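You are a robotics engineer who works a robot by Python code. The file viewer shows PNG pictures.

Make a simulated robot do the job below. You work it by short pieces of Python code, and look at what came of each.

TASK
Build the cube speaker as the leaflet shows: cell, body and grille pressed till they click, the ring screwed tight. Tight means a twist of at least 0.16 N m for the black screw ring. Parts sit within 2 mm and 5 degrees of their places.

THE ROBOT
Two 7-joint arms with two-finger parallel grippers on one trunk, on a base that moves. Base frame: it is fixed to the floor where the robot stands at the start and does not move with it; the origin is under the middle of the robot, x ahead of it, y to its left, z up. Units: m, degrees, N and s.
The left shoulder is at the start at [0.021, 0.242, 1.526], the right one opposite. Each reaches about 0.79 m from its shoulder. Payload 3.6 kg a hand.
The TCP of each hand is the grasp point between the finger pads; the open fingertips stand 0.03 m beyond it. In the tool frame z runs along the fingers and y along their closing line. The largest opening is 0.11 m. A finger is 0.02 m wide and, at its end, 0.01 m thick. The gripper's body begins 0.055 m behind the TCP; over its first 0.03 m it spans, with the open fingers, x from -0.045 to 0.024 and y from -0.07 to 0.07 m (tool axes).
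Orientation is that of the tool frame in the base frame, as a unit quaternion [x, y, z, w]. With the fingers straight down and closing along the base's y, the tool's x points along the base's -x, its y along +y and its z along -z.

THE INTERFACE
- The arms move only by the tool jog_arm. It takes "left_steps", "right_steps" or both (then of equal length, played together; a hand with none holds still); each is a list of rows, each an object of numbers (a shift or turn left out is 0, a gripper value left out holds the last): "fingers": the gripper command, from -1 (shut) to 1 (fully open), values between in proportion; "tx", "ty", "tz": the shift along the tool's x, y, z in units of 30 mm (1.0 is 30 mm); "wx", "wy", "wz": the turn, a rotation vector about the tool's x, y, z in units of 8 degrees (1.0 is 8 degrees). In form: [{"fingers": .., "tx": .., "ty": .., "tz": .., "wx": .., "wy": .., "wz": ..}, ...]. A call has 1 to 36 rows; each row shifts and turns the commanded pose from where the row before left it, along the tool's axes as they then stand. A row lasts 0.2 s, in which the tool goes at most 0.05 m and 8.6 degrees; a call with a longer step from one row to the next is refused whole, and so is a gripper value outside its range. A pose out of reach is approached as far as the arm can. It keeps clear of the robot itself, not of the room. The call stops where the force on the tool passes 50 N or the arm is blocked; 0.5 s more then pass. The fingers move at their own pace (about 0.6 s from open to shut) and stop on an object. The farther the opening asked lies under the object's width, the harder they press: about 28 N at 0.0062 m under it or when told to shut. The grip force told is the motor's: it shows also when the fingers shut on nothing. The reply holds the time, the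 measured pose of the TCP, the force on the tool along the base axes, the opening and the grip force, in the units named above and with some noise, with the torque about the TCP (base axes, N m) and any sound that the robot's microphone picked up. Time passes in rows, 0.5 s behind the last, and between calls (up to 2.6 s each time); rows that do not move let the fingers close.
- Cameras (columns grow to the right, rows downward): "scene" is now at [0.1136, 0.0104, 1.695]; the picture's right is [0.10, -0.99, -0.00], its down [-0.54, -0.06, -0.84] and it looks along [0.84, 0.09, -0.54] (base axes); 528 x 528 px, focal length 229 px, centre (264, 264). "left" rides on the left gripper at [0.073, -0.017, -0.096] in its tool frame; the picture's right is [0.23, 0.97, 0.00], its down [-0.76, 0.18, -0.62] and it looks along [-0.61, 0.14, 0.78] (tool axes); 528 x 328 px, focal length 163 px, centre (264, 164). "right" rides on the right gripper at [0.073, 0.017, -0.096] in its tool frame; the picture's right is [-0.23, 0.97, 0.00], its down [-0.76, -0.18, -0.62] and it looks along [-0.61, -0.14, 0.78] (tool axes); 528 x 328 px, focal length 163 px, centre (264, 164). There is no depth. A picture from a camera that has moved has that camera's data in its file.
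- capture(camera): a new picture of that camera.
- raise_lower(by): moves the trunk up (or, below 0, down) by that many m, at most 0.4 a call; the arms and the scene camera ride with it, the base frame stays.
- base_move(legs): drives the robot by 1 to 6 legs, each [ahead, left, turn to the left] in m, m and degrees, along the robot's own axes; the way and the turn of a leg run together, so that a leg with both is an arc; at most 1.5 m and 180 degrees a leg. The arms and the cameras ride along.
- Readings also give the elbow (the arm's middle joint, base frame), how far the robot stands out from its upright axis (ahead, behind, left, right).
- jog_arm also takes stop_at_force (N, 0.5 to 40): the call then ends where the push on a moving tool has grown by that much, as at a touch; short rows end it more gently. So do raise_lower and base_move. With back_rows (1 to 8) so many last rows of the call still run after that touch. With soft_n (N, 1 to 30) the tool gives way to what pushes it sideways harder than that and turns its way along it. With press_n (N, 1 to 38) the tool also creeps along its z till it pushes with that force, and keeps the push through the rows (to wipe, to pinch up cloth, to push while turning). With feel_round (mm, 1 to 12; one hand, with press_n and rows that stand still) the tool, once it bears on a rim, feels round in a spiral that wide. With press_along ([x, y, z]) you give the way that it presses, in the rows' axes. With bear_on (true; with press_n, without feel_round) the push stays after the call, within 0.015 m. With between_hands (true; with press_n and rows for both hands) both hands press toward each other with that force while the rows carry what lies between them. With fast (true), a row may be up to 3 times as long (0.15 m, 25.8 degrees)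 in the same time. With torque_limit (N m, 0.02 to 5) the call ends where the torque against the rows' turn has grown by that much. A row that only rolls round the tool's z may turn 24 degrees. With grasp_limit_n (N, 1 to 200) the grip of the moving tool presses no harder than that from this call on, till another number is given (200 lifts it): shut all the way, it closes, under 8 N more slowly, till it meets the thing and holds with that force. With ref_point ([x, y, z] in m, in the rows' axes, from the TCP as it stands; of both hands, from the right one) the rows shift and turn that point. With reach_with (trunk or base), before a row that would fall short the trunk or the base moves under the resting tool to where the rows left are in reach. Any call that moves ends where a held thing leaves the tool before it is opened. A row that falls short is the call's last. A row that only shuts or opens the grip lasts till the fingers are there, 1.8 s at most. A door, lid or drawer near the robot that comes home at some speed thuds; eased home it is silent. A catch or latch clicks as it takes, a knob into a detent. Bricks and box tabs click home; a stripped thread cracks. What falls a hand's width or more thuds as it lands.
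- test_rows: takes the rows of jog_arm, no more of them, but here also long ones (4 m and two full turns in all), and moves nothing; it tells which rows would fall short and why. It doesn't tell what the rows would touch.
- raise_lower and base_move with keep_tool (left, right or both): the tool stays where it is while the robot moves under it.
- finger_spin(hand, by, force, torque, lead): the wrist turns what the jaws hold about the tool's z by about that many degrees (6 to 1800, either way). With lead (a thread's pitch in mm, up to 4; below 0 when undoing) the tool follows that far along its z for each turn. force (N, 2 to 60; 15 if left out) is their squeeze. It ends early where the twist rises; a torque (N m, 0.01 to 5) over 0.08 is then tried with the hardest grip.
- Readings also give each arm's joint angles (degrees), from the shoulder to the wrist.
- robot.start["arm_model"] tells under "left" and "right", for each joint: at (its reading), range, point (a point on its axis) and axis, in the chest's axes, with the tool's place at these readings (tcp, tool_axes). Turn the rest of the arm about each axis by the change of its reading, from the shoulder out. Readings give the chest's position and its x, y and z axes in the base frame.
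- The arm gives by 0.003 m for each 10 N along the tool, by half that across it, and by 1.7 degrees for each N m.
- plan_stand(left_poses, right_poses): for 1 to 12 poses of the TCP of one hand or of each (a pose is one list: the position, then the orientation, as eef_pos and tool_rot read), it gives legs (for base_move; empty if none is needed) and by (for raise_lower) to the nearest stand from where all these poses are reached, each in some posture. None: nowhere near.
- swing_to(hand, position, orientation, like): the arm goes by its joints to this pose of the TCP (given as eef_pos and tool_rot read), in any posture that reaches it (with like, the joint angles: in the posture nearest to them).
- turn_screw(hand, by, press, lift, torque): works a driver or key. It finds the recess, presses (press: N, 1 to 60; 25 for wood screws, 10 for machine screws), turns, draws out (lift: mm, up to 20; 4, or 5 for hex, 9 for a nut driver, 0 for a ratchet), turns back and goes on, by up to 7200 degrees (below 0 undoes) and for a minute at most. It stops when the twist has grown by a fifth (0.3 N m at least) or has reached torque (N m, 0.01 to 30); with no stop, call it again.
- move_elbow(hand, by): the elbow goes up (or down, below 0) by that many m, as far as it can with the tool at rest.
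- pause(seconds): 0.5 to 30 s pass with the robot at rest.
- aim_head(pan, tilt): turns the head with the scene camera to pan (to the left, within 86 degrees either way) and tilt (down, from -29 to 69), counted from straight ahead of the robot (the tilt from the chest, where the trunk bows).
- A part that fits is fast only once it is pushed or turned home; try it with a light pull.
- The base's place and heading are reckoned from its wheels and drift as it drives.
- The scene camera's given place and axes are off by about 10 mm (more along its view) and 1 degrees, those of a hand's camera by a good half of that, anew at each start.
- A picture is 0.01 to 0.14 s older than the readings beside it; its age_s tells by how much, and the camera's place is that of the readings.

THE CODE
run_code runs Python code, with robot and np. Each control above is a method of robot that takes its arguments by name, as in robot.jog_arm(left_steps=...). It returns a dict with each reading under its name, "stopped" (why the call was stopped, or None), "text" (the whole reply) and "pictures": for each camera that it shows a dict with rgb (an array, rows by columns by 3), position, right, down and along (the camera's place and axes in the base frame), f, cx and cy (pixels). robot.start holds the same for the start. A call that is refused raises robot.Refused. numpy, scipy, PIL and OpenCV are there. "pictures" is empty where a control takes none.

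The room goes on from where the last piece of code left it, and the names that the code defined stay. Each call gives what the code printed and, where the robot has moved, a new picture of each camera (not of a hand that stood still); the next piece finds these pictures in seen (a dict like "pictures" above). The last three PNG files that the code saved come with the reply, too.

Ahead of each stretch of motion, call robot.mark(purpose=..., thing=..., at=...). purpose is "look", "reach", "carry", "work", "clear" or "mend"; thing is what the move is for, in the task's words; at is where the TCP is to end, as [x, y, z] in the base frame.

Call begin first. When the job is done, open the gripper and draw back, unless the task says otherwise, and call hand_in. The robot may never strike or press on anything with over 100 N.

Request:
begin()

```text
The code runs in /workdir/runs/start0.
time: 0.0
left_eef_pos: [0.4556, 0.242, 1.1927]
left_tool_rot: [0.0, 1.0, 0.0, 0.0]
left_wrist_force: [0.0, 0.1, 0.6]
left_wrist_torque: [-0.03, 0.0, 0.0]
left_gripper_width: 0.1103
left_finger_force: 0.0
left_joint angles: [29.6, -13.6, 14.4, 92.8, 51.4, -162.2, 56.0]
left_elbow: [0.195, 0.1766, 1.2736]
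right_eef_pos: [0.3617, -0.2429, 1.0716]
right_tool_rot: [0.0, 1.0, 0.0, 0.0]
right_wrist_force: [-0.2, 0.5, 0.0]
right_wrist_torque: [-0.02, -0.01, 0.0]
right_gripper_width: 0.1098
right_finger_force: 0.1
right_joint angles: [27.0, 41.6, -54.4, 99.9, 77.1, -101.4, 77.2]
right_elbow: [0.1515, -0.4299, 1.3098]
trunk travel left (down, up): [-0.639, 0.124]
robot x, y, heading: [-0.0027, -0.0039, -0.3]
stands out: [0.514, 0.307, 0.312, 0.509]
chest position: [0.0014, 0.0001, 1.5252]
chest axes: [[1.0, 0.0, -0.004], [0.0, 1.0, 0.0001], [0.004, -0.0001, 1.0]]
head pan, tilt: [5.9, 32.8]
at 0 s; pictures: scene, right, left
```

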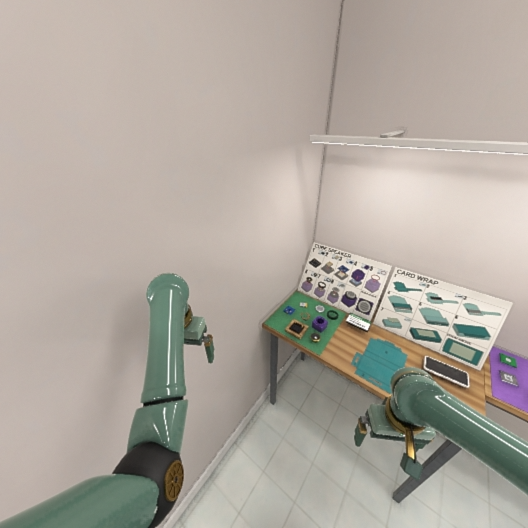

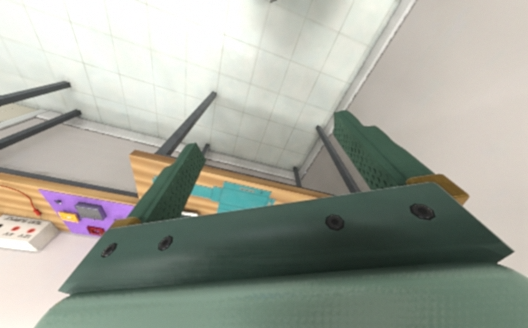

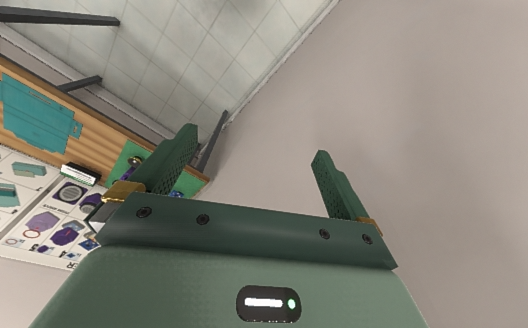

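```python
import numpy as np, cv2
from PIL import Image
print(robot.start.keys())
for k,v in robot.start.items():
    if k not in('pictures','text'): print(k, v)
P=robot.start['pictures']
for k,v in P.items():
    print(k,{a:b for a,b in v.items() if a!='rgb'})
def crop(p,x0,y0,x1,y1,s,name):
    im=Image.fromarray(np.asarray(p['rgb']).astype(np.uint8)).crop((x0,y0,x1,y1)).resize((int((x1-x0)*s),int((y1-y0)*s)),Image.BICUBIC)
    im.save(name)
crop(P['scene'],250,220,430,400,6,'a.png')
```

```text
dict_keys(['stopped', 'text', 'time', 'left_eef_pos', 'left_tool_rot', 'left_wrist_force', 'left_wrist_torque', 'left_gripper_width', 'left_finger_force', 'left_joint angles', 'left_elbow', 'right_eef_pos', 'right_tool_rot', 'right_wrist_force', 'right_wrist_torque', 'right_gripper_width', 'right_finger_force', 'right_joint angles', 'right_elbow', 'trunk travel left (down, up)', 'robot x, y, heading', 'stands out', 'chest position', 'chest axes', 'head pan, tilt', 'pictures', 'arm_model'])
stopped None
time 0.0
left_eef_pos [0.4556, 0.242, 1.1927]
left_tool_rot [0.0, 1.0, 0.0, 0.0]
left_wrist_force [0.0, 0.1, 0.6]
left_wrist_torque [-0.03, 0.0, 0.0]
left_gripper_width 0.1103
left_finger_force 0.0
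left_joint angles [29.6, -13.6, 14.4, 92.8, 51.4, -162.2, 56.0]
left_elbow [0.195, 0.1766, 1.2736]
right_eef_pos [0.3617, -0.2429, 1.0716]
right_tool_rot [0.0, 1.0, 0.0, 0.0]
right_wrist_force [-0.2, 0.5, 0.0]
right_wrist_torque [-0.02, -0.01, 0.0]
right_gripper_width 0.1098
right_finger_force 0.1
right_joint angles [27.0, 41.6, -54.4, 99.9, 77.1, -101.4, 77.2]
right_elbow [0.1515, -0.4299, 1.3098]
trunk travel left (down, up) [-0.639, 0.124]
robot x, y, heading [-0.0027, -0.0039, -0.3]
stands out [0.514, 0.307, 0.312, 0.509]
chest position [0.0014, 0.0001, 1.5252]
chest axes [[1.0, 0.0, -0.004], [0.0, 1.0, 0.0001], [0.004, -0.0001, 1.0]]
head pan, tilt [5.9, 32.8]
arm_model {'left': {'at': [29.57, -13.64, 14.44, 92.76, 51.36, -162.2, 55.99], 'range': [[-66.0, 170.0], [-23.0, 147.0], [-147.0, 147.0], [2.0, 144.0], [-164.0, 164.0], [-164.0, 164.0], [-172.0, 172.0]], 'point': [[0.0195, 0.1738, 0.0002], [0.0195, 0.2418, 0.0002], [0.0644, 0.2198, -0.0789], [0.1946, 0.1753, -0.251], [0.2878, 0.1922, -0.2319], [0.4537, 0.2418, -0.1404], [0.4539, 0.2418, -0.1954]], 'axis': [[0.0, -1.0, 0.0001], [0.8696, 0.0, 0.4937], [-0.4798, 0.2358, 0.8451], [0.1041, -0.9411, 0.3217], [-0.8471, -0.2534, -0.4672], [-0.7199, -0.4842, 0.4973], [-0.004, 0.0001, 1.0]], 'slides': [False, False, False, False, False, False, False], 'tcp': [0.4545, 0.2418, -0.3304], 'tool_axes': [[-1.0, 0.0002, -0.004], [0.0002, 1.0, -0.0001], [0.004, -0.0001, -1.0]]}, 'right': {'at': [27.0, 41.64, -54.42, 99.94, 77.05, -101.42, 77.24], 'range': [[-66.0, 170.0], [-23.0, 147.0], [-147.0, 147.0], [2.0, 144.0], [-164.0, 164.0], [-164.0, 164.0], [-172.0, 172.0]], 'point': [[0.0195, -0.1736, 0.0003], [0.0195, -0.2416, 0.0003], [0.0512, -0.3038, -0.062], [0.1477, -0.4312, -0.2138], [0.2252, -0.3814, -0.2431], [0.361, -0.2417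, -0.2625], [0.3613, -0.2418, -0.3175]], 'axis': [[0.0, -1.0, 0.0001], [-0.8909, 0.0, -0.4543], [0.3395, -0.6644, -0.6658], [0.549, -0.4348, 0.7139], [0.6937, 0.7134, -0.0989], [0.847, -0.1913, -0.496], [0.0047, -0.0007, -1.0]], 'slides': [False, False, False, False, False, False, False], 'tcp': [0.3619, -0.2419, -0.4525], 'tool_axes': [[-1.0, -0.0004, -0.0047], [-0.0004, 1.0, -0.0007], [0.0047, -0.0007, -1.0]]}}
scene {'position': array([0.1136, 0.0104, 1.695 ]), 'right': array([ 1.036e-01, -9.946e-01, -1.000e-04]), 'down': array([-0.5394, -0.0561, -0.8402]), 'along': array([ 0.8356,  0.0871, -0.5423]), 'f': 228.9, 'cx': 264.0, 'cy': 264.0, 'age_s': 0.042}
right {'position': array([ 0.2906, -0.2239,  1.1682]), 'right': array([0.2276, 0.9737, 0.0015]), 'down': array([ 0.7607, -0.1787,  0.6239]), 'along': array([ 0.6078, -0.1409, -0.7815]), 'f': 163.3, 'cx': 264.0, 'cy': 164.0, 'age_s': 0.029}
left {'position': array([0.3828, 0.2254, 1.2895]), 'right': array([-2.279e-01,  9.737e-01, -3.000e-04]), 'down': array([0.762 , 0.1786, 0.6225]), 'along': array([ 0.6061,  0.1417, -0.7826]), 'f': 163.3, 'cx': 264.0, 'cy': 164.0, 'age_s': 0.036}
at 0 s; pictures: a.png
```

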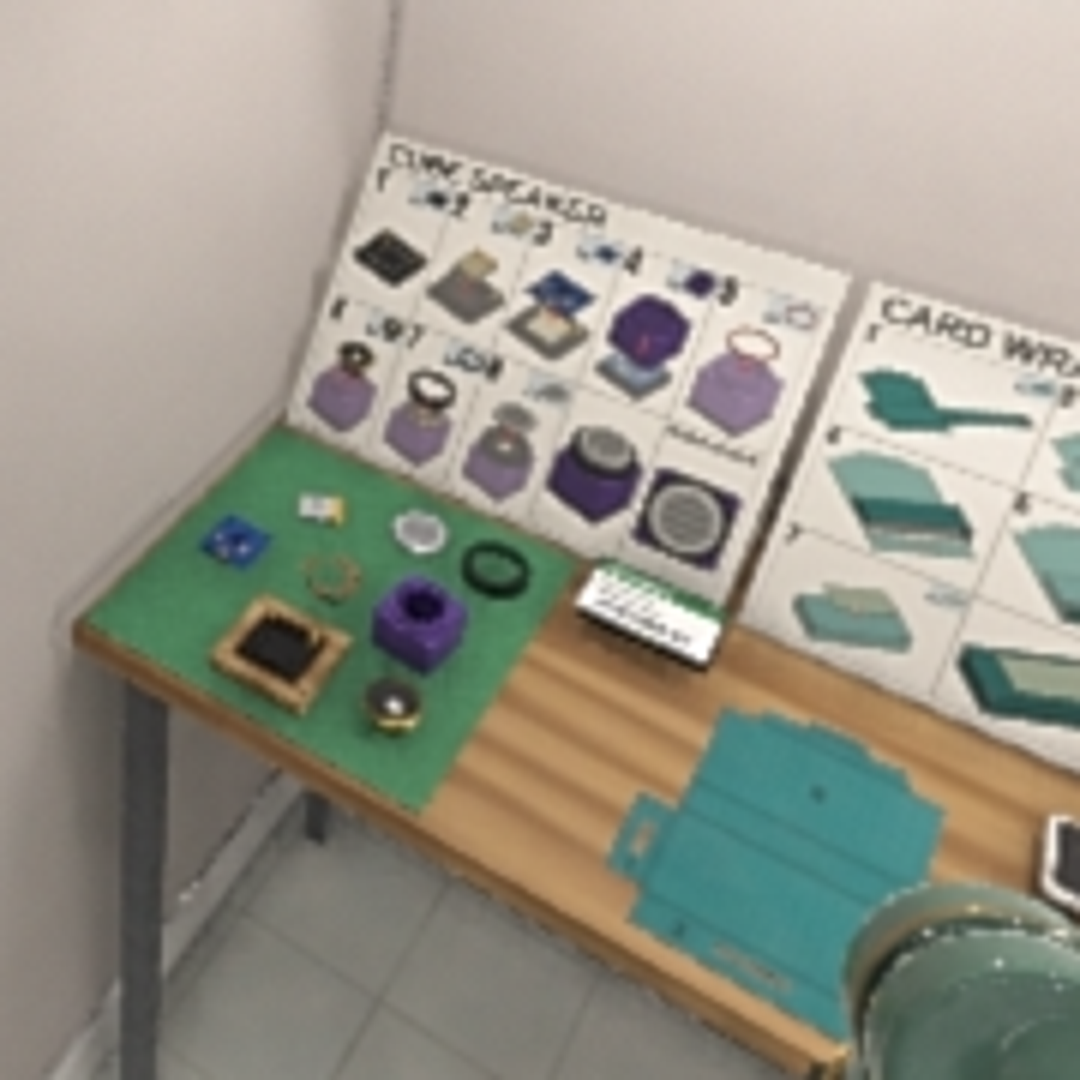

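```python
def ray(p,u,v):
    d=np.array(p['along'])+np.array(p['right'])*(u-p['cx'])/p['f']+np.array(p['down'])*(v-p['cy'])/p['f']
    return np.array(p['position']),d/np.linalg.norm(d)
def onz(p,u,v,z):
    o,d=ray(p,u,v); return o+d*(z-o[2])/d[2]
def proj(p,X):
    q=np.asarray(X)-np.array(p['position']); z=q@np.array(p['along'])
    return np.stack([p['cx']+p['f']*(q@np.array(p['right']))/z, p['cy']+p['f']*(q@np.array(p['down']))/z],-1)
S=P['scene']
np.set_printoptions(precision=4,suppress=True)
crop(S,150,300,528,528,3,'a.png')
print('leg foot',onz(S,273,404,0),onz(S,397,502,0),onz(S,302,360,0))
print('wall base',onz(S,160,528,0),onz(S,230,442,0),onz(S,268,395,0))
for z in (0.7,0.75,0.8,0.85,0.9):
    print(z,onz(S,262,324,z),onz(S,297,291,z),onz(S,388,397,z),onz(S,297,328,z),onz(S,486,415,z))
```

```text
leg foot [0.9317 0.0324 0.    ] [ 0.5146 -0.6469  0.    ] [ 1.3006 -0.182   0.    ]
wall base [0.3002 0.5423 0.    ] [0.6817 0.2815 0.    ] [0.9895 0.0727 0.    ]
0.7 [1.0183 0.1162 0.7   ] [ 1.3343 -0.0872  0.7   ] [ 0.672  -0.4572  0.7   ] [ 1.0094 -0.0817  0.7   ] [ 0.6401 -0.8194  0.7   ]
0.75 [0.9728 0.1109 0.75  ] [ 1.2729 -0.0823  0.75  ] [ 0.6439 -0.4337  0.75  ] [ 0.9644 -0.0771  0.75  ] [ 0.6136 -0.7777  0.75  ]
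0.8 [0.9273 0.1056 0.8   ] [ 1.2116 -0.0774  0.8   ] [ 0.6158 -0.4102  0.8   ] [ 0.9193 -0.0725  0.8   ] [ 0.5871 -0.736   0.8   ]
0.85 [0.8819 0.1003 0.85  ] [ 1.1503 -0.0725  0.85  ] [ 0.5878 -0.3867  0.85  ] [ 0.8743 -0.0679  0.85  ] [ 0.5607 -0.6943  0.85  ]
0.9 [0.8364 0.0949 0.9   ] [ 1.0889 -0.0676  0.9   ] [ 0.5597 -0.3632  0.9   ] [ 0.8293 -0.0632  0.9   ] [ 0.5342 -0.6526  0.9   ]
at 0 s; pictures: a.png
```

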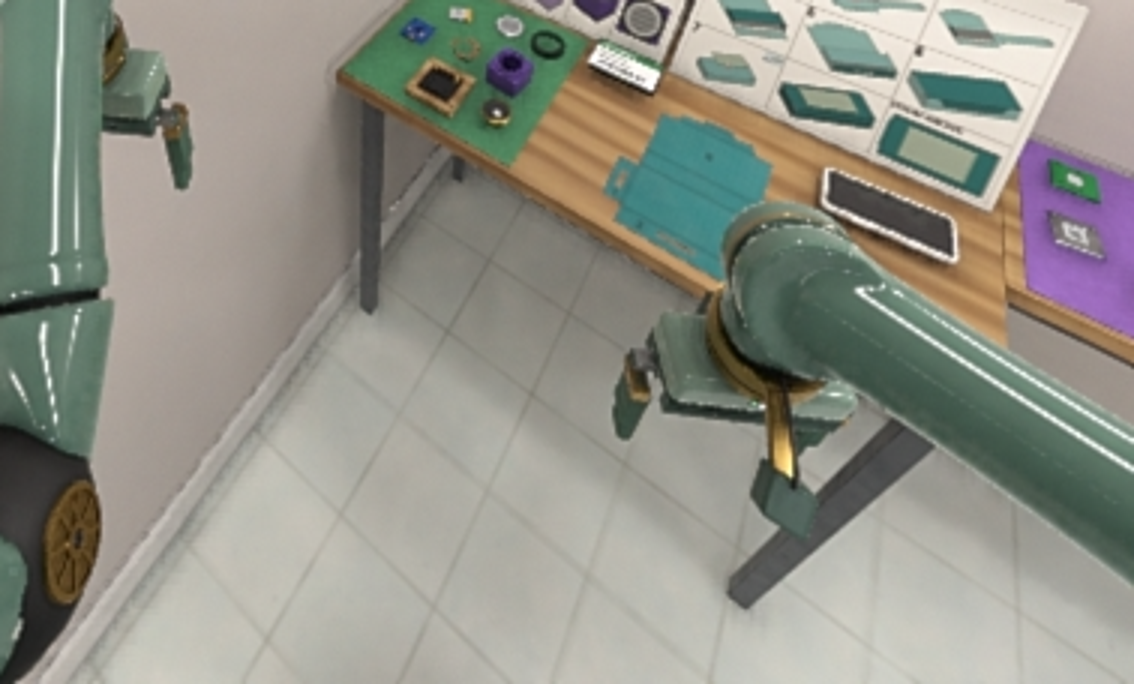

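```python
crop(P['left'],0,60,240,280,5,'a.png')
crop(P['right'],100,100,360,240,4,'b.png')
crop(S,240,270,400,430,6,'c.png')
```

```text
at 0 s; pictures: a.png, b.png, c.png
```

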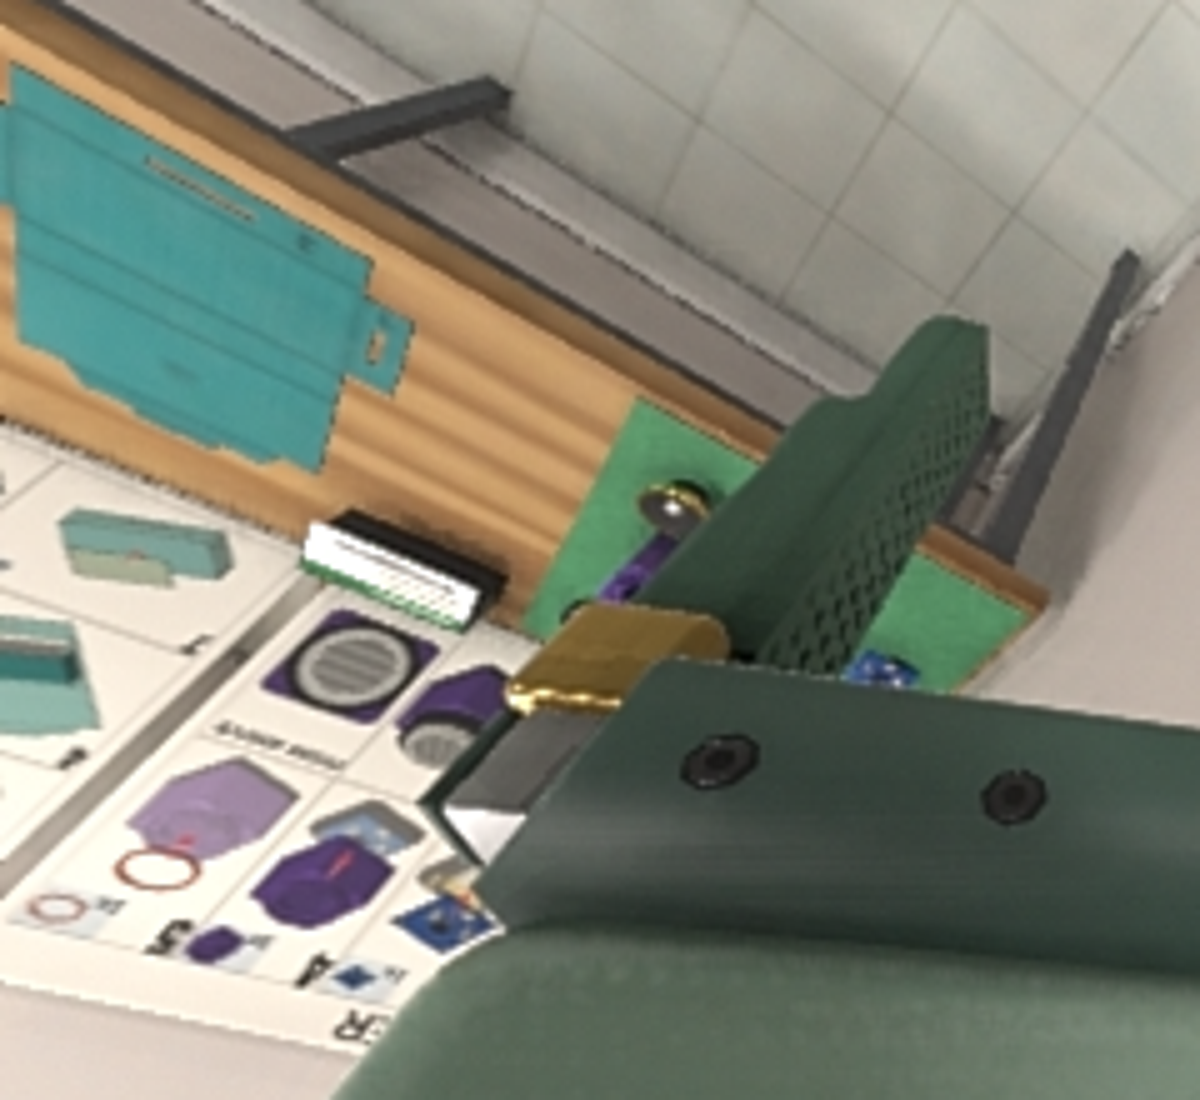

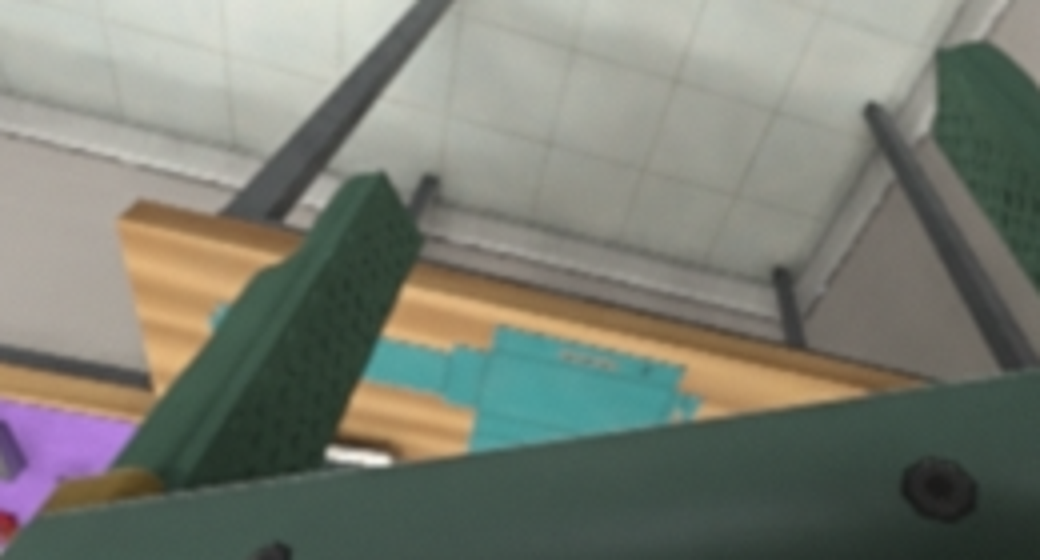

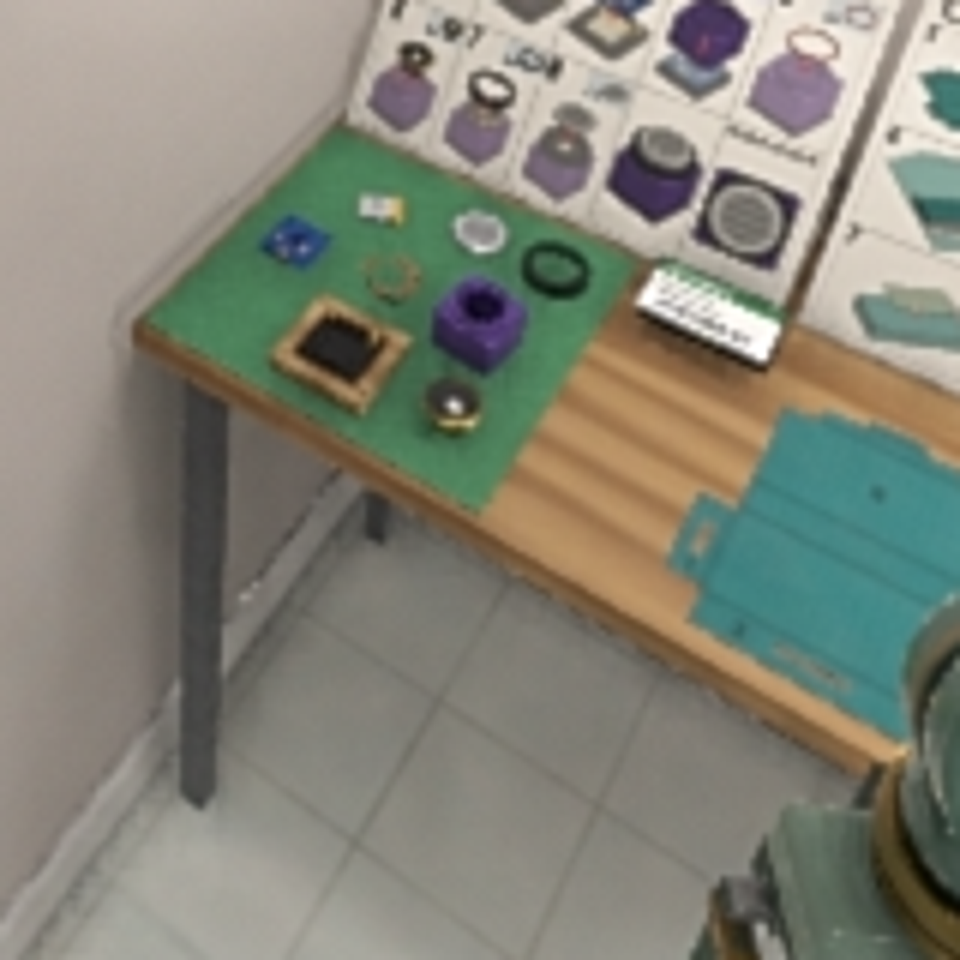

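```python
def tri(obs):
    A=np.zeros((3,3));b=np.zeros(3);rs=[]
    for p,u,v in obs:
        o,d=ray(p,u,v);M=np.eye(3)-np.outer(d,d);A+=M;b+=M@o;rs.append((o,M))
    X=np.linalg.solve(A,b)
    return X,[round(float(np.linalg.norm(M@(X-o))),4) for o,M in rs]
L=P['left'];R=P['right']
print(tri([(S,240+482/6,270+512/6),(L,640/5,60+397/5)]))
print(tri([(S,240+143/6,270+318/6),(L,1030/5,60+613/5)]))
print(tri([(S,240+690/6,270+620/6),(L,372/5,60+260/5),(R,100+686/4,100+366/4)]))
print(tri([(S,240+455/6,270+404/6),(L,673/5,60+507/5)]))
print(tri([(S,240+198/6,270+805/6),(L,1128/5,60+252/5),(R,100+872/4,100+105/4)]))
for z in (0.8,0.82,):
  for n,(u,v) in dict(c1=(143,318),c2=(482,512),c3=(337,125),c4=(637,262),jig=(340,347),body=(482,325),drv=(452,402),ring=(555,270),grille=(480,232),gask=(392,277),cell=(381,208),pcb=(295,240),edge=(880,745)).items():
    print(z,n,onz(S,240+u/6,270+v/6,z))
print(onz(S,240+0/6,270+920/6,0.08),onz(S,240+365/6,270+465/6,0.08),onz(S,240+40/6,270+945/6,0.0),onz(S,240+370/6,270+520/6,0.0))
```

```text
(array([ 0.7783, -0.1759,  0.7862]), [0.0033, 0.0033])
(array([0.9411, 0.0959, 0.7843]), [0.0064, 0.0064])
(array([ 0.6973, -0.2987,  0.8011]), [0.0079, 0.0023, 0.0061])
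(array([ 0.8588, -0.1604,  0.8079]), [0.0038, 0.0038])
(array([0.8958, 0.0389, 0.0637]), [0.0083, 0.0063, 0.0026])
0.8 c1 [0.935  0.0969 0.8   ]
0.8 c2 [ 0.7723 -0.1732  0.8   ]
0.8 c3 [ 1.2127 -0.0723  0.8   ]
0.8 c4 [ 1.047 -0.338  0.8  ]
0.8 jig [ 0.9203 -0.0708  0.8   ]
0.8 body [ 0.9572 -0.1918  0.8   ]
0.8 drv [ 0.8722 -0.1595  0.8   ]
0.8 ring [ 1.0293 -0.2632  0.8   ]
0.8 grille [ 1.0712 -0.2014  0.8   ]
0.8 gask [ 1.0056 -0.118   0.8   ]
0.8 cell [ 1.0941 -0.1119  0.8   ]
0.8 pcb [ 1.0431 -0.0318  0.8   ]
0.8 edge [ 0.6263 -0.4088  0.8   ]
0.82 c1 [0.9167 0.095  0.82  ]
0.82 c2 [ 0.7576 -0.1691  0.82  ]
0.82 c3 [ 1.1881 -0.0705  0.82  ]
0.82 c4 [ 1.0262 -0.3302  0.82  ]
0.82 jig [ 0.9022 -0.069   0.82  ]
0.82 body [ 0.9383 -0.1873  0.82  ]
0.82 drv [ 0.8553 -0.1557  0.82  ]
0.82 ring [ 1.0089 -0.2571  0.82  ]
0.82 grille [ 1.0498 -0.1967  0.82  ]
0.82 gask [ 0.9857 -0.1151  0.82  ]
0.82 cell [ 1.0722 -0.1092  0.82  ]
0.82 pcb [ 1.0224 -0.0309  0.82  ]
0.82 edge [ 0.6148 -0.3994  0.82  ]
[0.7573 0.2287 0.08  ] [ 1.3608 -0.1673  0.08  ] [0.7701 0.1919 0.    ] [ 1.3319 -0.1803  0.    ]
at 0 s; pictures: none, as the robot has not moved
```

```python
from scipy.spatial.transform import Rotation as Rot
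th=np.radians(-31.1)
e1=np.array([np.cos(th),np.sin(th),0]);e2=np.array([-np.sin(th),np.cos(th),0])
def T2W(a,b,z): return a*e1+b*e2+np.array([0,0,z])
def W2T(X): return np.array([np.dot(X,e1),np.dot(X,e2),X[2]])
def Rdown(yaw): return Rot.from_euler('z',yaw,degrees=True)*Rot.from_quat([0,1,0,0])
pts={n:onz(S,240+u/6,270+v/6,0.795) for n,(u,v) in dict(jig=(340,347),body=(482,335),drv=(452,412),ring=(555,270),grille=(480,232),gask=(392,277),cell=(381,208),pcb=(295,240)).items()}
for n,p in pts.items(): print(n,p,W2T(p))
poses=[list(p+[0,0,0.025])+list(Rdown(-31).as_quat()) for p in pts.values()]
for kw in (dict(left_poses=poses),dict(right_poses=poses),dict(left_poses=[poses[i] for i in (0,5,6,7)],right_poses=[poses[i] for i in (0,1,2,3,4)])):
    try:
        r=robot.plan_stand(**kw); print(r['text'])
    except Exception as ex: print('ERR',ex)
print([m for m in dir(robot) if not m.startswith('_')])
```

```text
jig [ 0.9248 -0.0713  0.795 ] [0.8287 0.4166 0.795 ]
body [ 0.9505 -0.1918  0.795 ] [0.913  0.3268 0.795 ]
drv [ 0.8664 -0.1596  0.795 ] [0.8243 0.3108 0.795 ]
ring [ 1.0344 -0.2648  0.795 ] [1.0225 0.3076 0.795 ]
grille [ 1.0766 -0.2026  0.795 ] [1.0265 0.3826 0.795 ]
gask [ 1.0106 -0.1187  0.795 ] [0.9267 0.4204 0.795 ]
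cell [ 1.0996 -0.1126  0.795 ] [0.9997 0.4716 0.795 ]
pcb [ 1.0483 -0.032   0.795 ] [0.9142 0.5141 0.795 ]
legs: [[0.525, -0.225, 0.0], [0.0, 0.0, -15.0]]
by: -0.4
legs: [[0.45, 0.075, 0.0]]
by: -0.6
legs: [[0.525, 0.0, 0.0], [0.0, 0.0, -15.0]]
by: -0.5
['Refused', 'start']
at 0 s; pictures: scene
```

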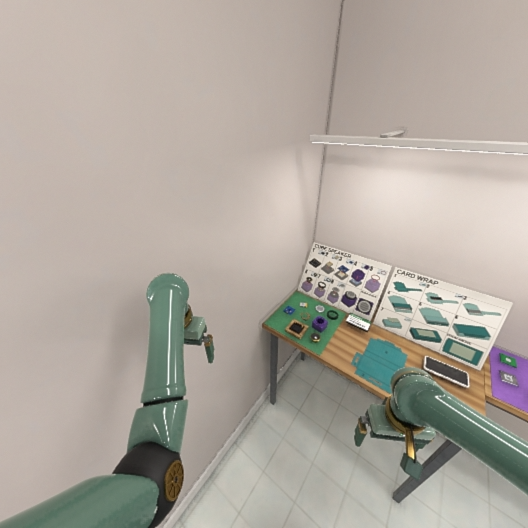

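```python
def rows_between(p0,R0,p1,R1,n):
    # straight line, constant rotation; rows in tool frame
    rows=[];rv=(R0.inv()*R1).as_rotvec()/n;Rc=R0
    for i in range(n):
        d=Rc.inv().apply((np.array(p1)-np.array(p0))/n)/0.03
        w=np.degrees(rv)/8
        rows.append(dict(tx=float(d[0]),ty=float(d[1]),tz=float(d[2]),wx=float(w[0]),wy=float(w[1]),wz=float(w[2])))
        Rc=Rc*Rot.from_rotvec(rv)
    return rows
st=robot.start
for x in (0.45,0.55,0.6,0.65,0.7,0.75,0.8,0.9):
    r=robot.test_rows(left_steps=rows_between(st['left_eef_pos'],Rdown(0),[x,0.242,0.81],Rdown(0),1))
    print(x,r['text'])
```

```text
0.45 left hand would fall short: row 1 (row 1: the arm is stretched; short by 0.102 m and 0.0 degrees; the last pose is in reach with the trunk moved by -0.2 m; with reach_with the robot looks for a place from which the rows are in reach)
0.55 left hand would fall short: row 1 (row 1: the arm is stretched; short by 0.174 m and 0.0 degrees; the last pose is in reach with the trunk moved by -0.3 m; with reach_with the robot looks for a place from which the rows are in reach)
0.6 left hand would fall short: row 1 (row 1: the arm is stretched; short by 0.209 m and 0.0 degrees; the last pose is in reach with the trunk moved by -0.35 m; with reach_with the robot looks for a place from which the rows are in reach)
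0.65 left hand would fall short: row 1 (row 1: the arm is stretched; short by 0.243 m and 0.0 degrees; the last pose is in reach with the trunk moved by -0.45 m; with reach_with the robot looks for a place from which the rows are in reach)
0.7 left hand would fall short: row 1 (row 1: the arm is stretched; short by 0.278 m and 0.0 degrees; the last pose is in reach with the trunk moved by -0.55 m; with reach_with the robot looks for a place from which the rows are in reach)
0.75 left hand would fall short: row 1 (row 1: the arm is stretched; short by 0.315 m and 0.0 degrees; the last pose is in reach with the trunk moved by -0.55 m; with reach_with the robot looks for a place from which the rows are in reach)
0.8 left hand would fall short: row 1 (row 1: the arm is stretched; short by 0.352 m and 0.0 degrees; no clear posture reaches the last pose from here; it does with the base 0.3 m ahead and 0.0 to the left and the trunk moved by -0.3; with reach_with the robot looks for a place from which the rows are in reach)
0.9 left hand would fall short: row 1 (row 1: the arm is stretched; short by 0.431 m and 0.0 degrees; no clear posture reaches the last pose from here; it does with the base 0.45 m ahead and 0.0 to the left and the trunk moved by -0.3; with reach_with the robot looks for a place from which the rows are in reach)
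at 0 s; pictures: scene
```

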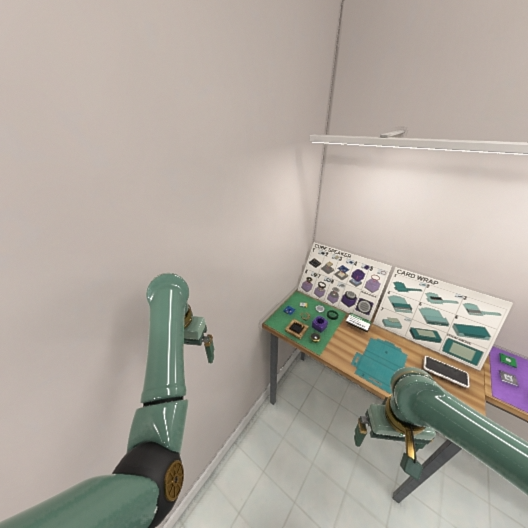

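```python
tgt=T2W(0.45,0.13,0);d=tgt[:2]-np.array([-0.0027,-0.0039]);turn=-28.0
a=np.radians(-0.3+turn/2);c=np.radians(turn/2);k=c/np.sin(c)
leg=[float(k*(np.cos(a)*d[0]+np.sin(a)*d[1])),float(k*(-np.sin(a)*d[0]+np.cos(a)*d[1])),turn]
print(leg)
robot.mark(purpose='reach',thing='cube speaker parts on the bench',at=[float(x) for x in T2W(0.89,0.40,1.19)])
r=robot.base_move(legs=[leg]);print(r['text'])
r=robot.aim_head(pan=30,tilt=52);print(r['text'])
```

```text
[0.47473084021604117, -0.0011784064321005369, -28.0]
time: 5.6
left_eef_pos: [0.968, -0.1132, 1.1935]
left_tool_rot: [0.241, 0.97, 0.001, 0.001]
left_wrist_force: [1.4, -0.5, 0.0]
left_wrist_torque: [-0.04, -0.05, 0.0]
left_gripper_width: 0.1103
left_finger_force: 0.0
left_joint angles: [29.6, -13.6, 14.4, 92.7, 51.4, -162.1, 56.0]
left_elbow: [0.7079, -0.0478, 1.2706]
right_eef_pos: [0.661, -0.4966, 1.0721]
right_tool_rot: [0.24, 0.971, 0.001, 0.0]
right_wrist_force: [-0.2, -0.4, -0.4]
right_wrist_torque: [0.02, -0.01, -0.01]
right_gripper_width: 0.1098
right_finger_force: 0.1
right_joint angles: [27.0, 41.6, -54.4, 99.9, 77.1, -101.4, 77.2]
right_elbow: [0.3848, -0.5656, 1.3103]
trunk travel left (down, up): [-0.639, 0.124]
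robot x, y, heading: [0.4526, -0.1126, -27.9]
stands out: [0.514, 0.323, 0.311, 0.509]
chest position: [0.4557, -0.1155, 1.5261]
chest axes: [[0.8838, -0.4679, -0.0039], [0.4679, 0.8838, 0.0001], [0.0034, -0.0019, 1.0]]
head pan, tilt: [5.9, 32.8]
time: 6.9
left_eef_pos: [0.968, -0.1131, 1.1935]
left_tool_rot: [0.241, 0.97, 0.001, 0.001]
left_wrist_force: [-0.1, 0.7, -0.4]
left_wrist_torque: [-0.05, -0.01, 0.01]
left_gripper_width: 0.1103
left_finger_force: 0.0
left_joint angles: [29.6, -13.6, 14.4, 92.7, 51.4, -162.1, 56.0]
left_elbow: [0.7079, -0.0478, 1.2706]
right_eef_pos: [0.661, -0.4965, 1.072]
right_tool_rot: [0.24, 0.971, 0.001, 0.0]
right_wrist_force: [0.2, 0.1, 0.2]
right_wrist_torque: [-0.02, 0.01, 0.0]
right_gripper_width: 0.1098
right_finger_force: 0.0
right_joint angles: [27.0, 41.6, -54.4, 99.9, 77.1, -101.4, 77.2]
right_elbow: [0.3832, -0.5656, 1.3108]
trunk travel left (down, up): [-0.639, 0.124]
robot x, y, heading: [0.4524, -0.1125, -27.9]
stands out: [0.515, 0.323, 0.312, 0.509]
chest position: [0.4557, -0.1154, 1.5261]
chest axes: [[0.8838, -0.4678, -0.004], [0.4678, 0.8838, 0.0001], [0.0035, -0.0019, 1.0]]
head pan, tilt: [30.0, 51.9]
at 7 s; pictures: scene, right, left
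```

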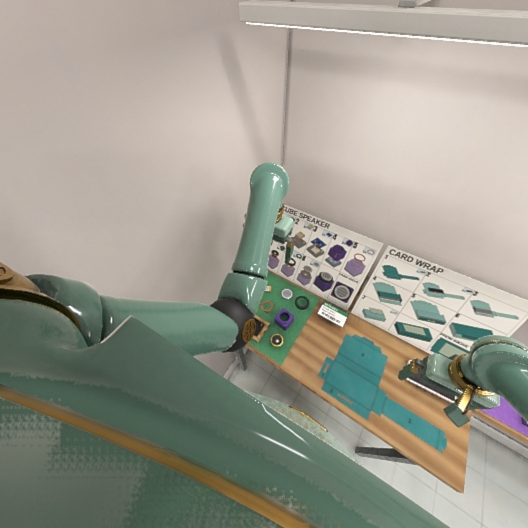

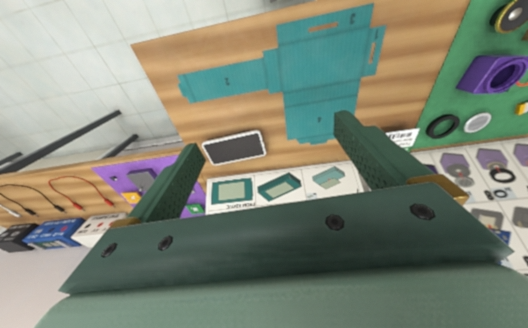

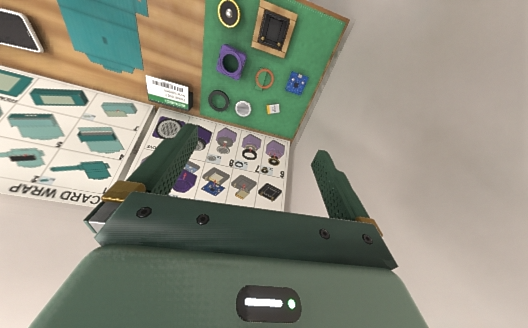

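```python
V={}
V['L1']=seen['left'];V['S1']=seen['scene'];V['R1']=seen['right']
def crop(p,x0,y0,x1,y1,s,name,rot=False):
    im=Image.fromarray(np.asarray(p['rgb']).astype(np.uint8)).crop((x0,y0,x1,y1)).resize((int((x1-x0)*s),int((y1-y0)*s)),Image.LANCZOS)
    if rot: im=im.rotate(180)
    im.save(name)
crop(seen['left'],140,0,360,220,5,'a.png',True)
crop(seen['scene'],240,190,400,370,6,'b.png')
for k in seen: print(k,{a:b for a,b in seen[k].items() if a!='rgb'})
```

```text
scene {'position': array([ 0.5489, -0.1163,  1.6636]), 'right': array([ 0.0363, -0.9993, -0.0002]), 'down': array([-0.787 , -0.0284, -0.6163]), 'along': array([ 0.6159,  0.0225, -0.7875]), 'f': 228.9, 'cx': 264.0, 'cy': 264.0, 'age_s': 0.036}
right {'position': array([ 0.6047, -0.4464,  1.1679]), 'right': array([0.6558, 0.7549, 0.0006]), 'down': array([ 0.5898, -0.5129,  0.6237]), 'along': array([ 0.4712, -0.4087, -0.7816]), 'f': 163.3, 'cx': 264.0, 'cy': 164.0, 'age_s': 0.023}
left {'position': array([ 0.897 , -0.0932,  1.29  ]), 'right': array([0.2567, 0.9665, 0.0011]), 'down': array([ 0.7558, -0.2015,  0.623 ]), 'along': array([ 0.6023, -0.1591, -0.7822]), 'f': 163.3, 'cx': 264.0, 'cy': 164.0, 'age_s': 0.031}
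at 7 s; pictures: a.png, b.png
```

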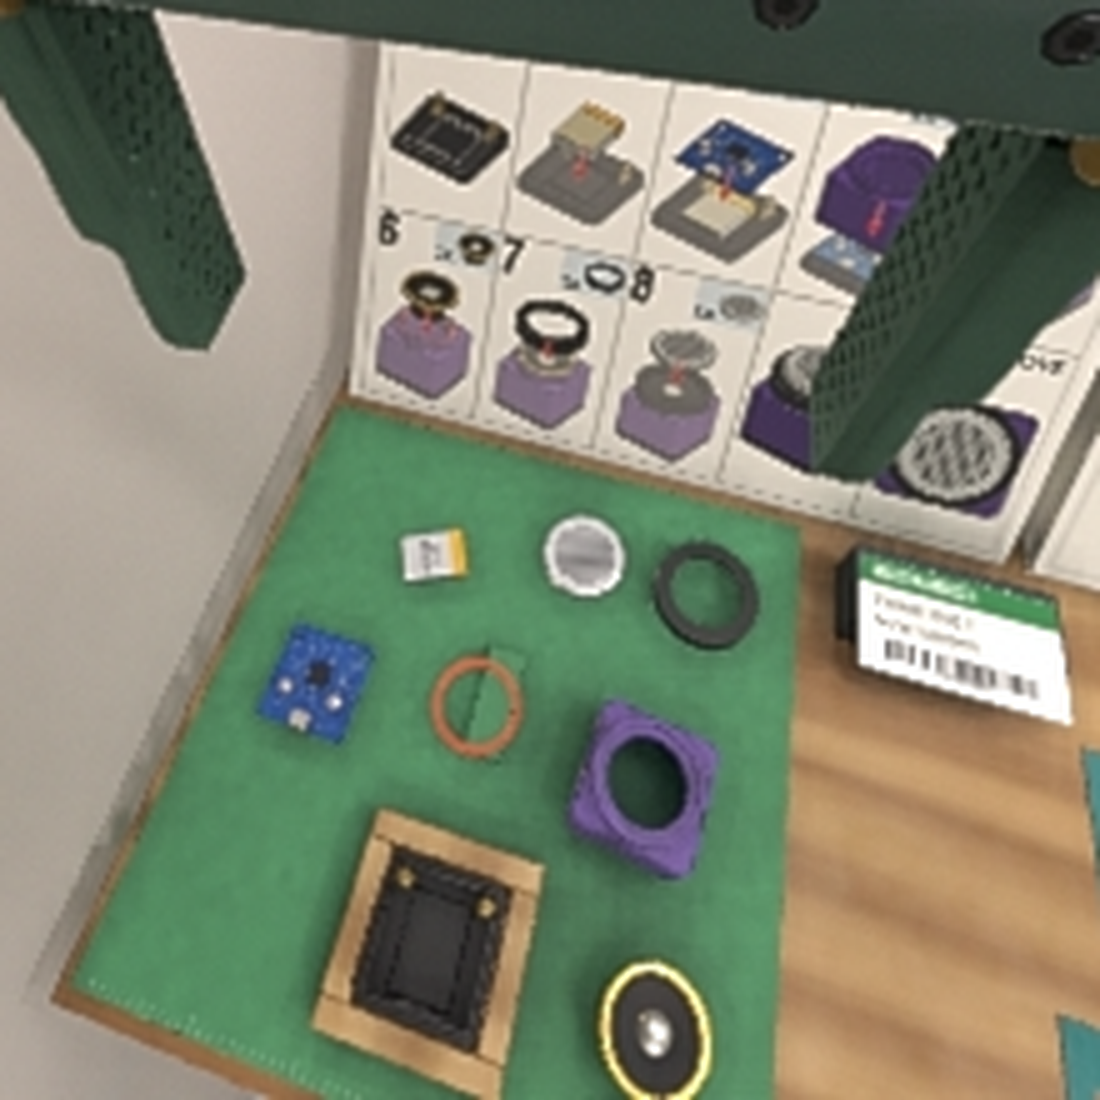

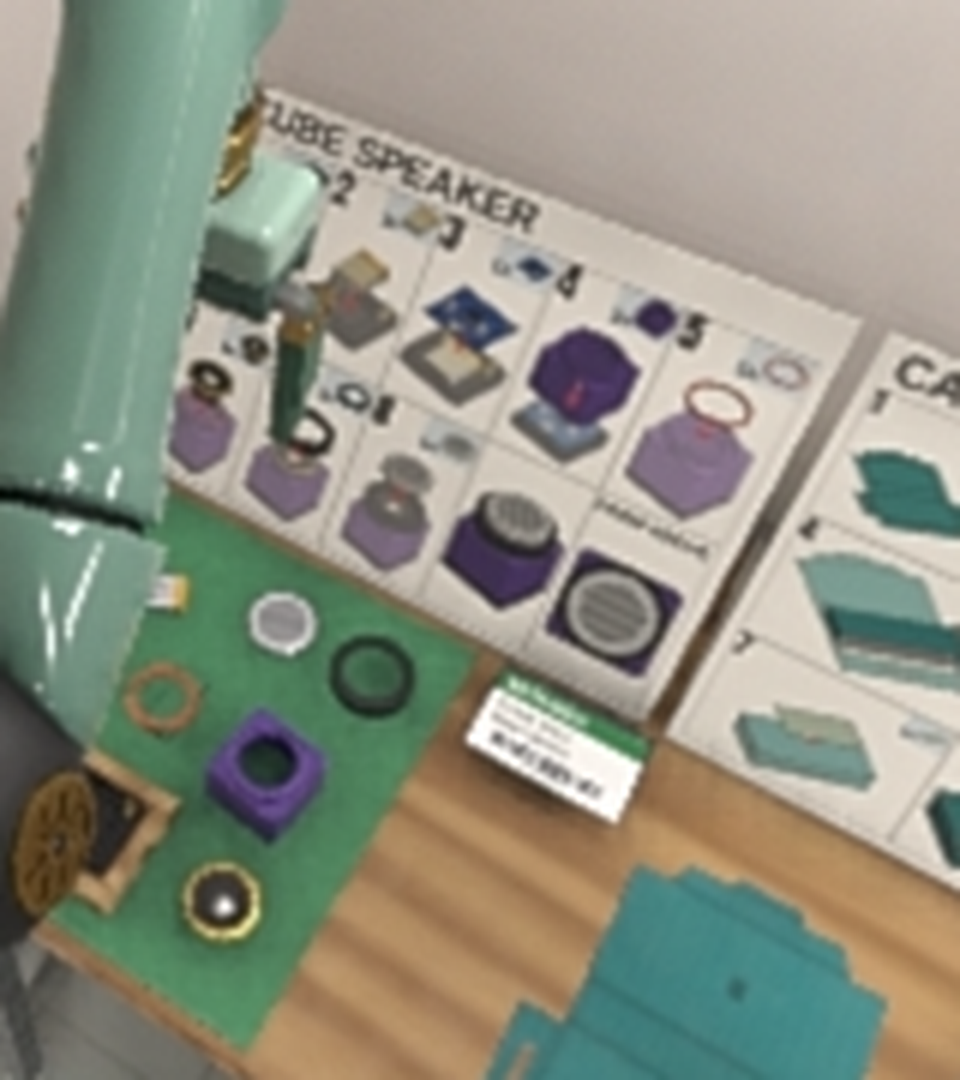

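```python
robot.mark(purpose='reach',thing='cell',at=[0.968,-0.113,0.99])
r=robot.raise_lower(by=-0.2,keep_tool='right');print(r['text'])
```

```text
time: 10.5
left_eef_pos: [0.9699, -0.1141, 0.9764]
left_tool_rot: [0.241, 0.97, 0.006, -0.016]
left_wrist_force: [0.2, -0.1, -0.1]
left_wrist_torque: [-0.02, -0.01, -0.02]
left_gripper_width: 0.1103
left_finger_force: 0.1
left_joint angles: [29.3, -13.5, 13.9, 93.8, 52.6, -163.1, 57.1]
left_elbow: [0.7097, -0.0506, 1.0618]
right_eef_pos: [0.6613, -0.4966, 1.0724]
right_tool_rot: [0.24, 0.971, 0.001, 0.0]
right_wrist_force: [-0.5, 0.3, -0.3]
right_wrist_torque: [0.02, 0.01, 0.0]
right_gripper_width: 0.1098
right_finger_force: 0.0
right_joint angles: [53.6, 53.9, -56.4, 124.9, 117.7, -128.4, 108.2]
right_elbow: [0.4101, -0.6357, 1.212]
trunk travel left (down, up): [-0.439, 0.324]
robot x, y, heading: [0.4524, -0.1125, -27.9]
stands out: [0.522, 0.323, 0.311, 0.552]
chest position: [0.4707, -0.122, 1.3263]
chest axes: [[0.8827, -0.4672, -0.0516], [0.4678, 0.8838, 0.0001], [0.0456, -0.0242, 0.9987]]
head pan, tilt: [30.0, 51.9]
at 11 s; pictures: scene, left
```

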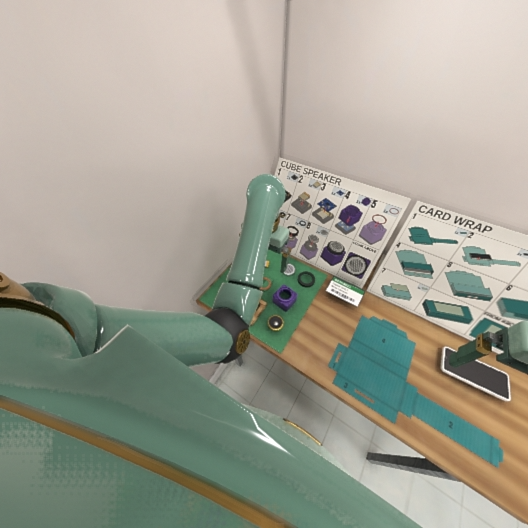

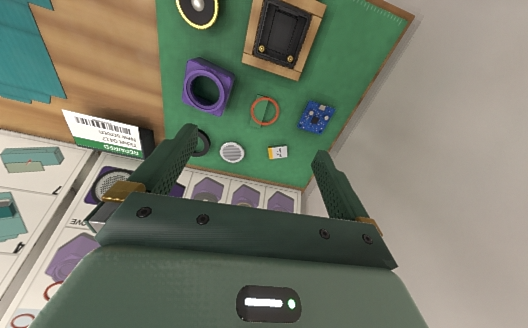

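```python
V['L2']=seen['left'];V['S2']=seen['scene']
def avg(cam,n=6):
    ps=[robot.capture(camera=cam)['pictures'][cam] for i in range(n)]
    p=dict(ps[-1]);p['rgb']=np.mean([np.asarray(q['rgb'],float) for q in ps],0)
    for k in('position','right','down','along'): p[k]=np.mean([q[k] for q in ps],0)
    return p
r=robot.capture(camera='left');print(r['text'])
V['L2']=avg('left');V['S2']=avg('scene')
crop(V['L2'],160,0,350,180,6,'a.png',True)
crop(V['S2'],260,150,420,300,7,'b.png')
```

```text
taken
at 11 s; pictures: a.png, b.png
```

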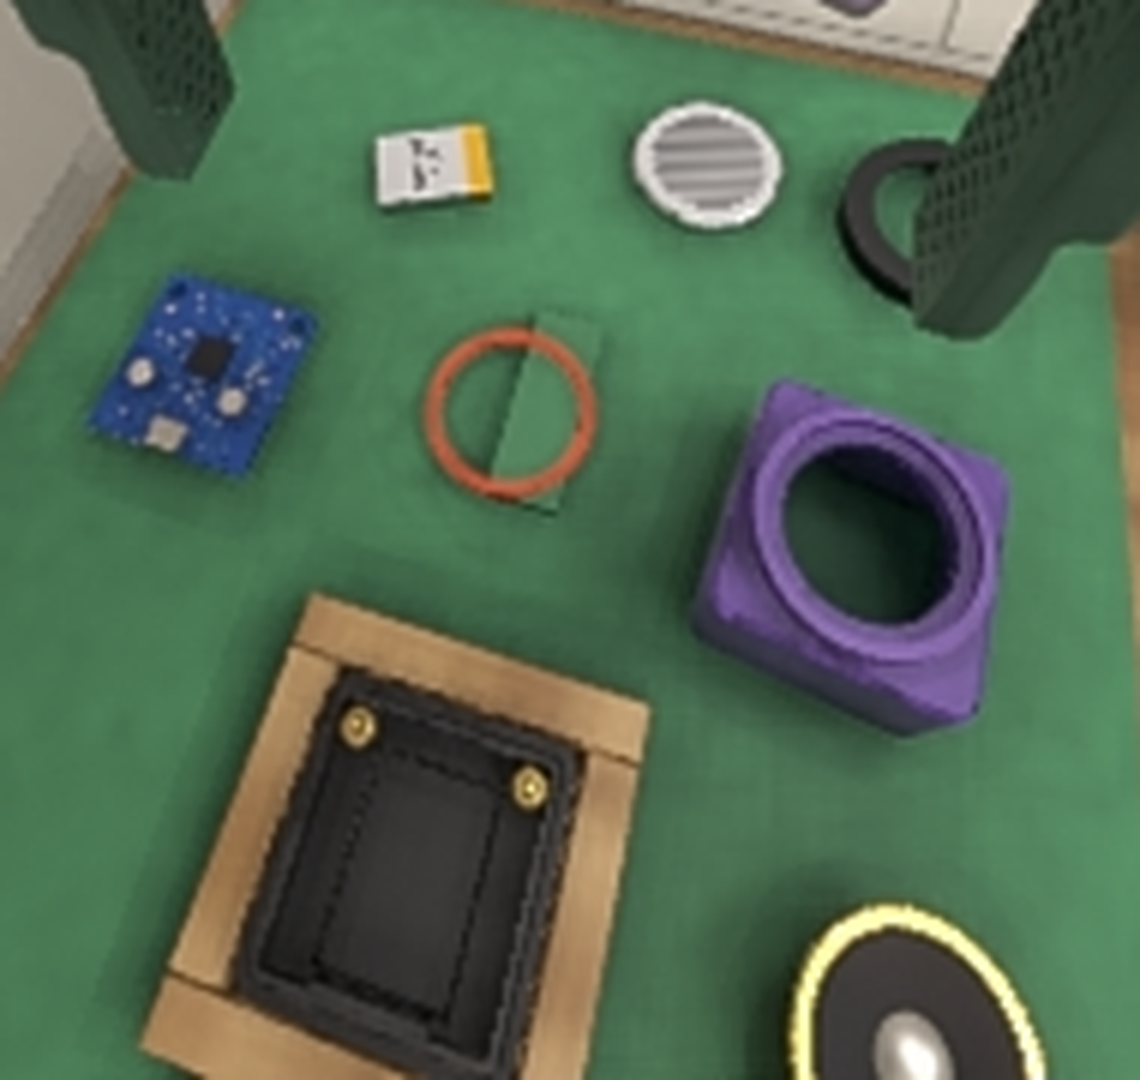

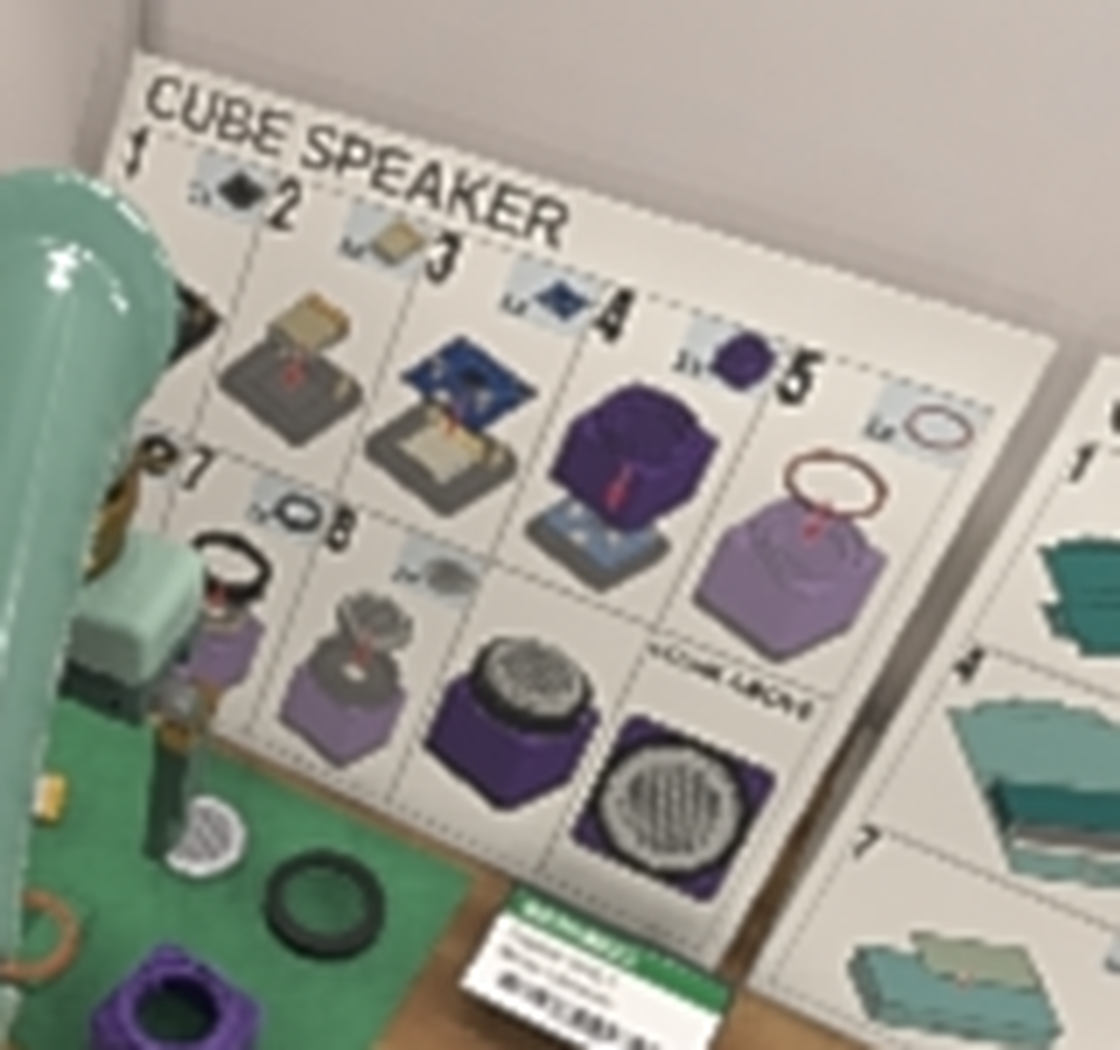

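```python
def ortho(p,a0,a1,b0,b1,z,res=0.0003,grid=0.01,name=None,gain=1.0,gamma=1.0):
    # table frame top view: up=e1(a), left=e2(b)
    A=np.arange(a1,a0,-res);B=np.arange(b1,b0,-res)
    aa,bb=np.meshgrid(A,B,indexing='ij')
    X=aa[...,None]*e1+bb[...,None]*e2+np.array([0,0,z])
    uv=proj(p,X).astype(np.float32)-0.5
    src=np.clip(255*gain*(np.asarray(p['rgb'],np.float32)/255)**gamma,0,255)
    im=np.clip(cv2.remap(src,uv[...,0],uv[...,1],cv2.INTER_CUBIC),0,255).astype(np.uint8).copy()
    if grid:
        ov=im.copy()
        for a in np.arange(np.ceil(a0/grid)*grid,a1,grid):
            y=int(round((a1-a)/res));cv2.line(ov,(0,y),(im.shape[1],y),(255,255,255),1)
        for b in np.arange(np.ceil(b0/grid)*grid,b1,grid):
            x=int(round((b1-b)/res));cv2.line(ov,(x,0),(x,im.shape[0]),(255,255,255),1)
        im=cv2.addWeighted(im,0.8,ov,0.2,0)
        for a in np.arange(np.ceil(a0/grid)*grid,a1,grid):
            y=int(round((a1-a)/res));cv2.putText(im,'%d'%round(a*1000),(0,y+4),0,0.4,(255,255,0),1)
        for b in np.arange(np.ceil(b0/grid)*grid,b1,grid):
            x=int(round((b1-b)/res));cv2.putText(im,'%d'%round(b*1000),(x-12,10),0,0.4,(255,255,0),1)
    if name: Image.fromarray(im).save(name)
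    return im
ortho(V['L1'],0.74,1.1,0.24,0.6,0.79,0.00035,0.02,'a.png')
ortho(V['L2'],0.74,1.1,0.24,0.6,0.79,0.00035,0.02,'b.png');
```

```text
at 11 s; pictures: a.png, b.png
```

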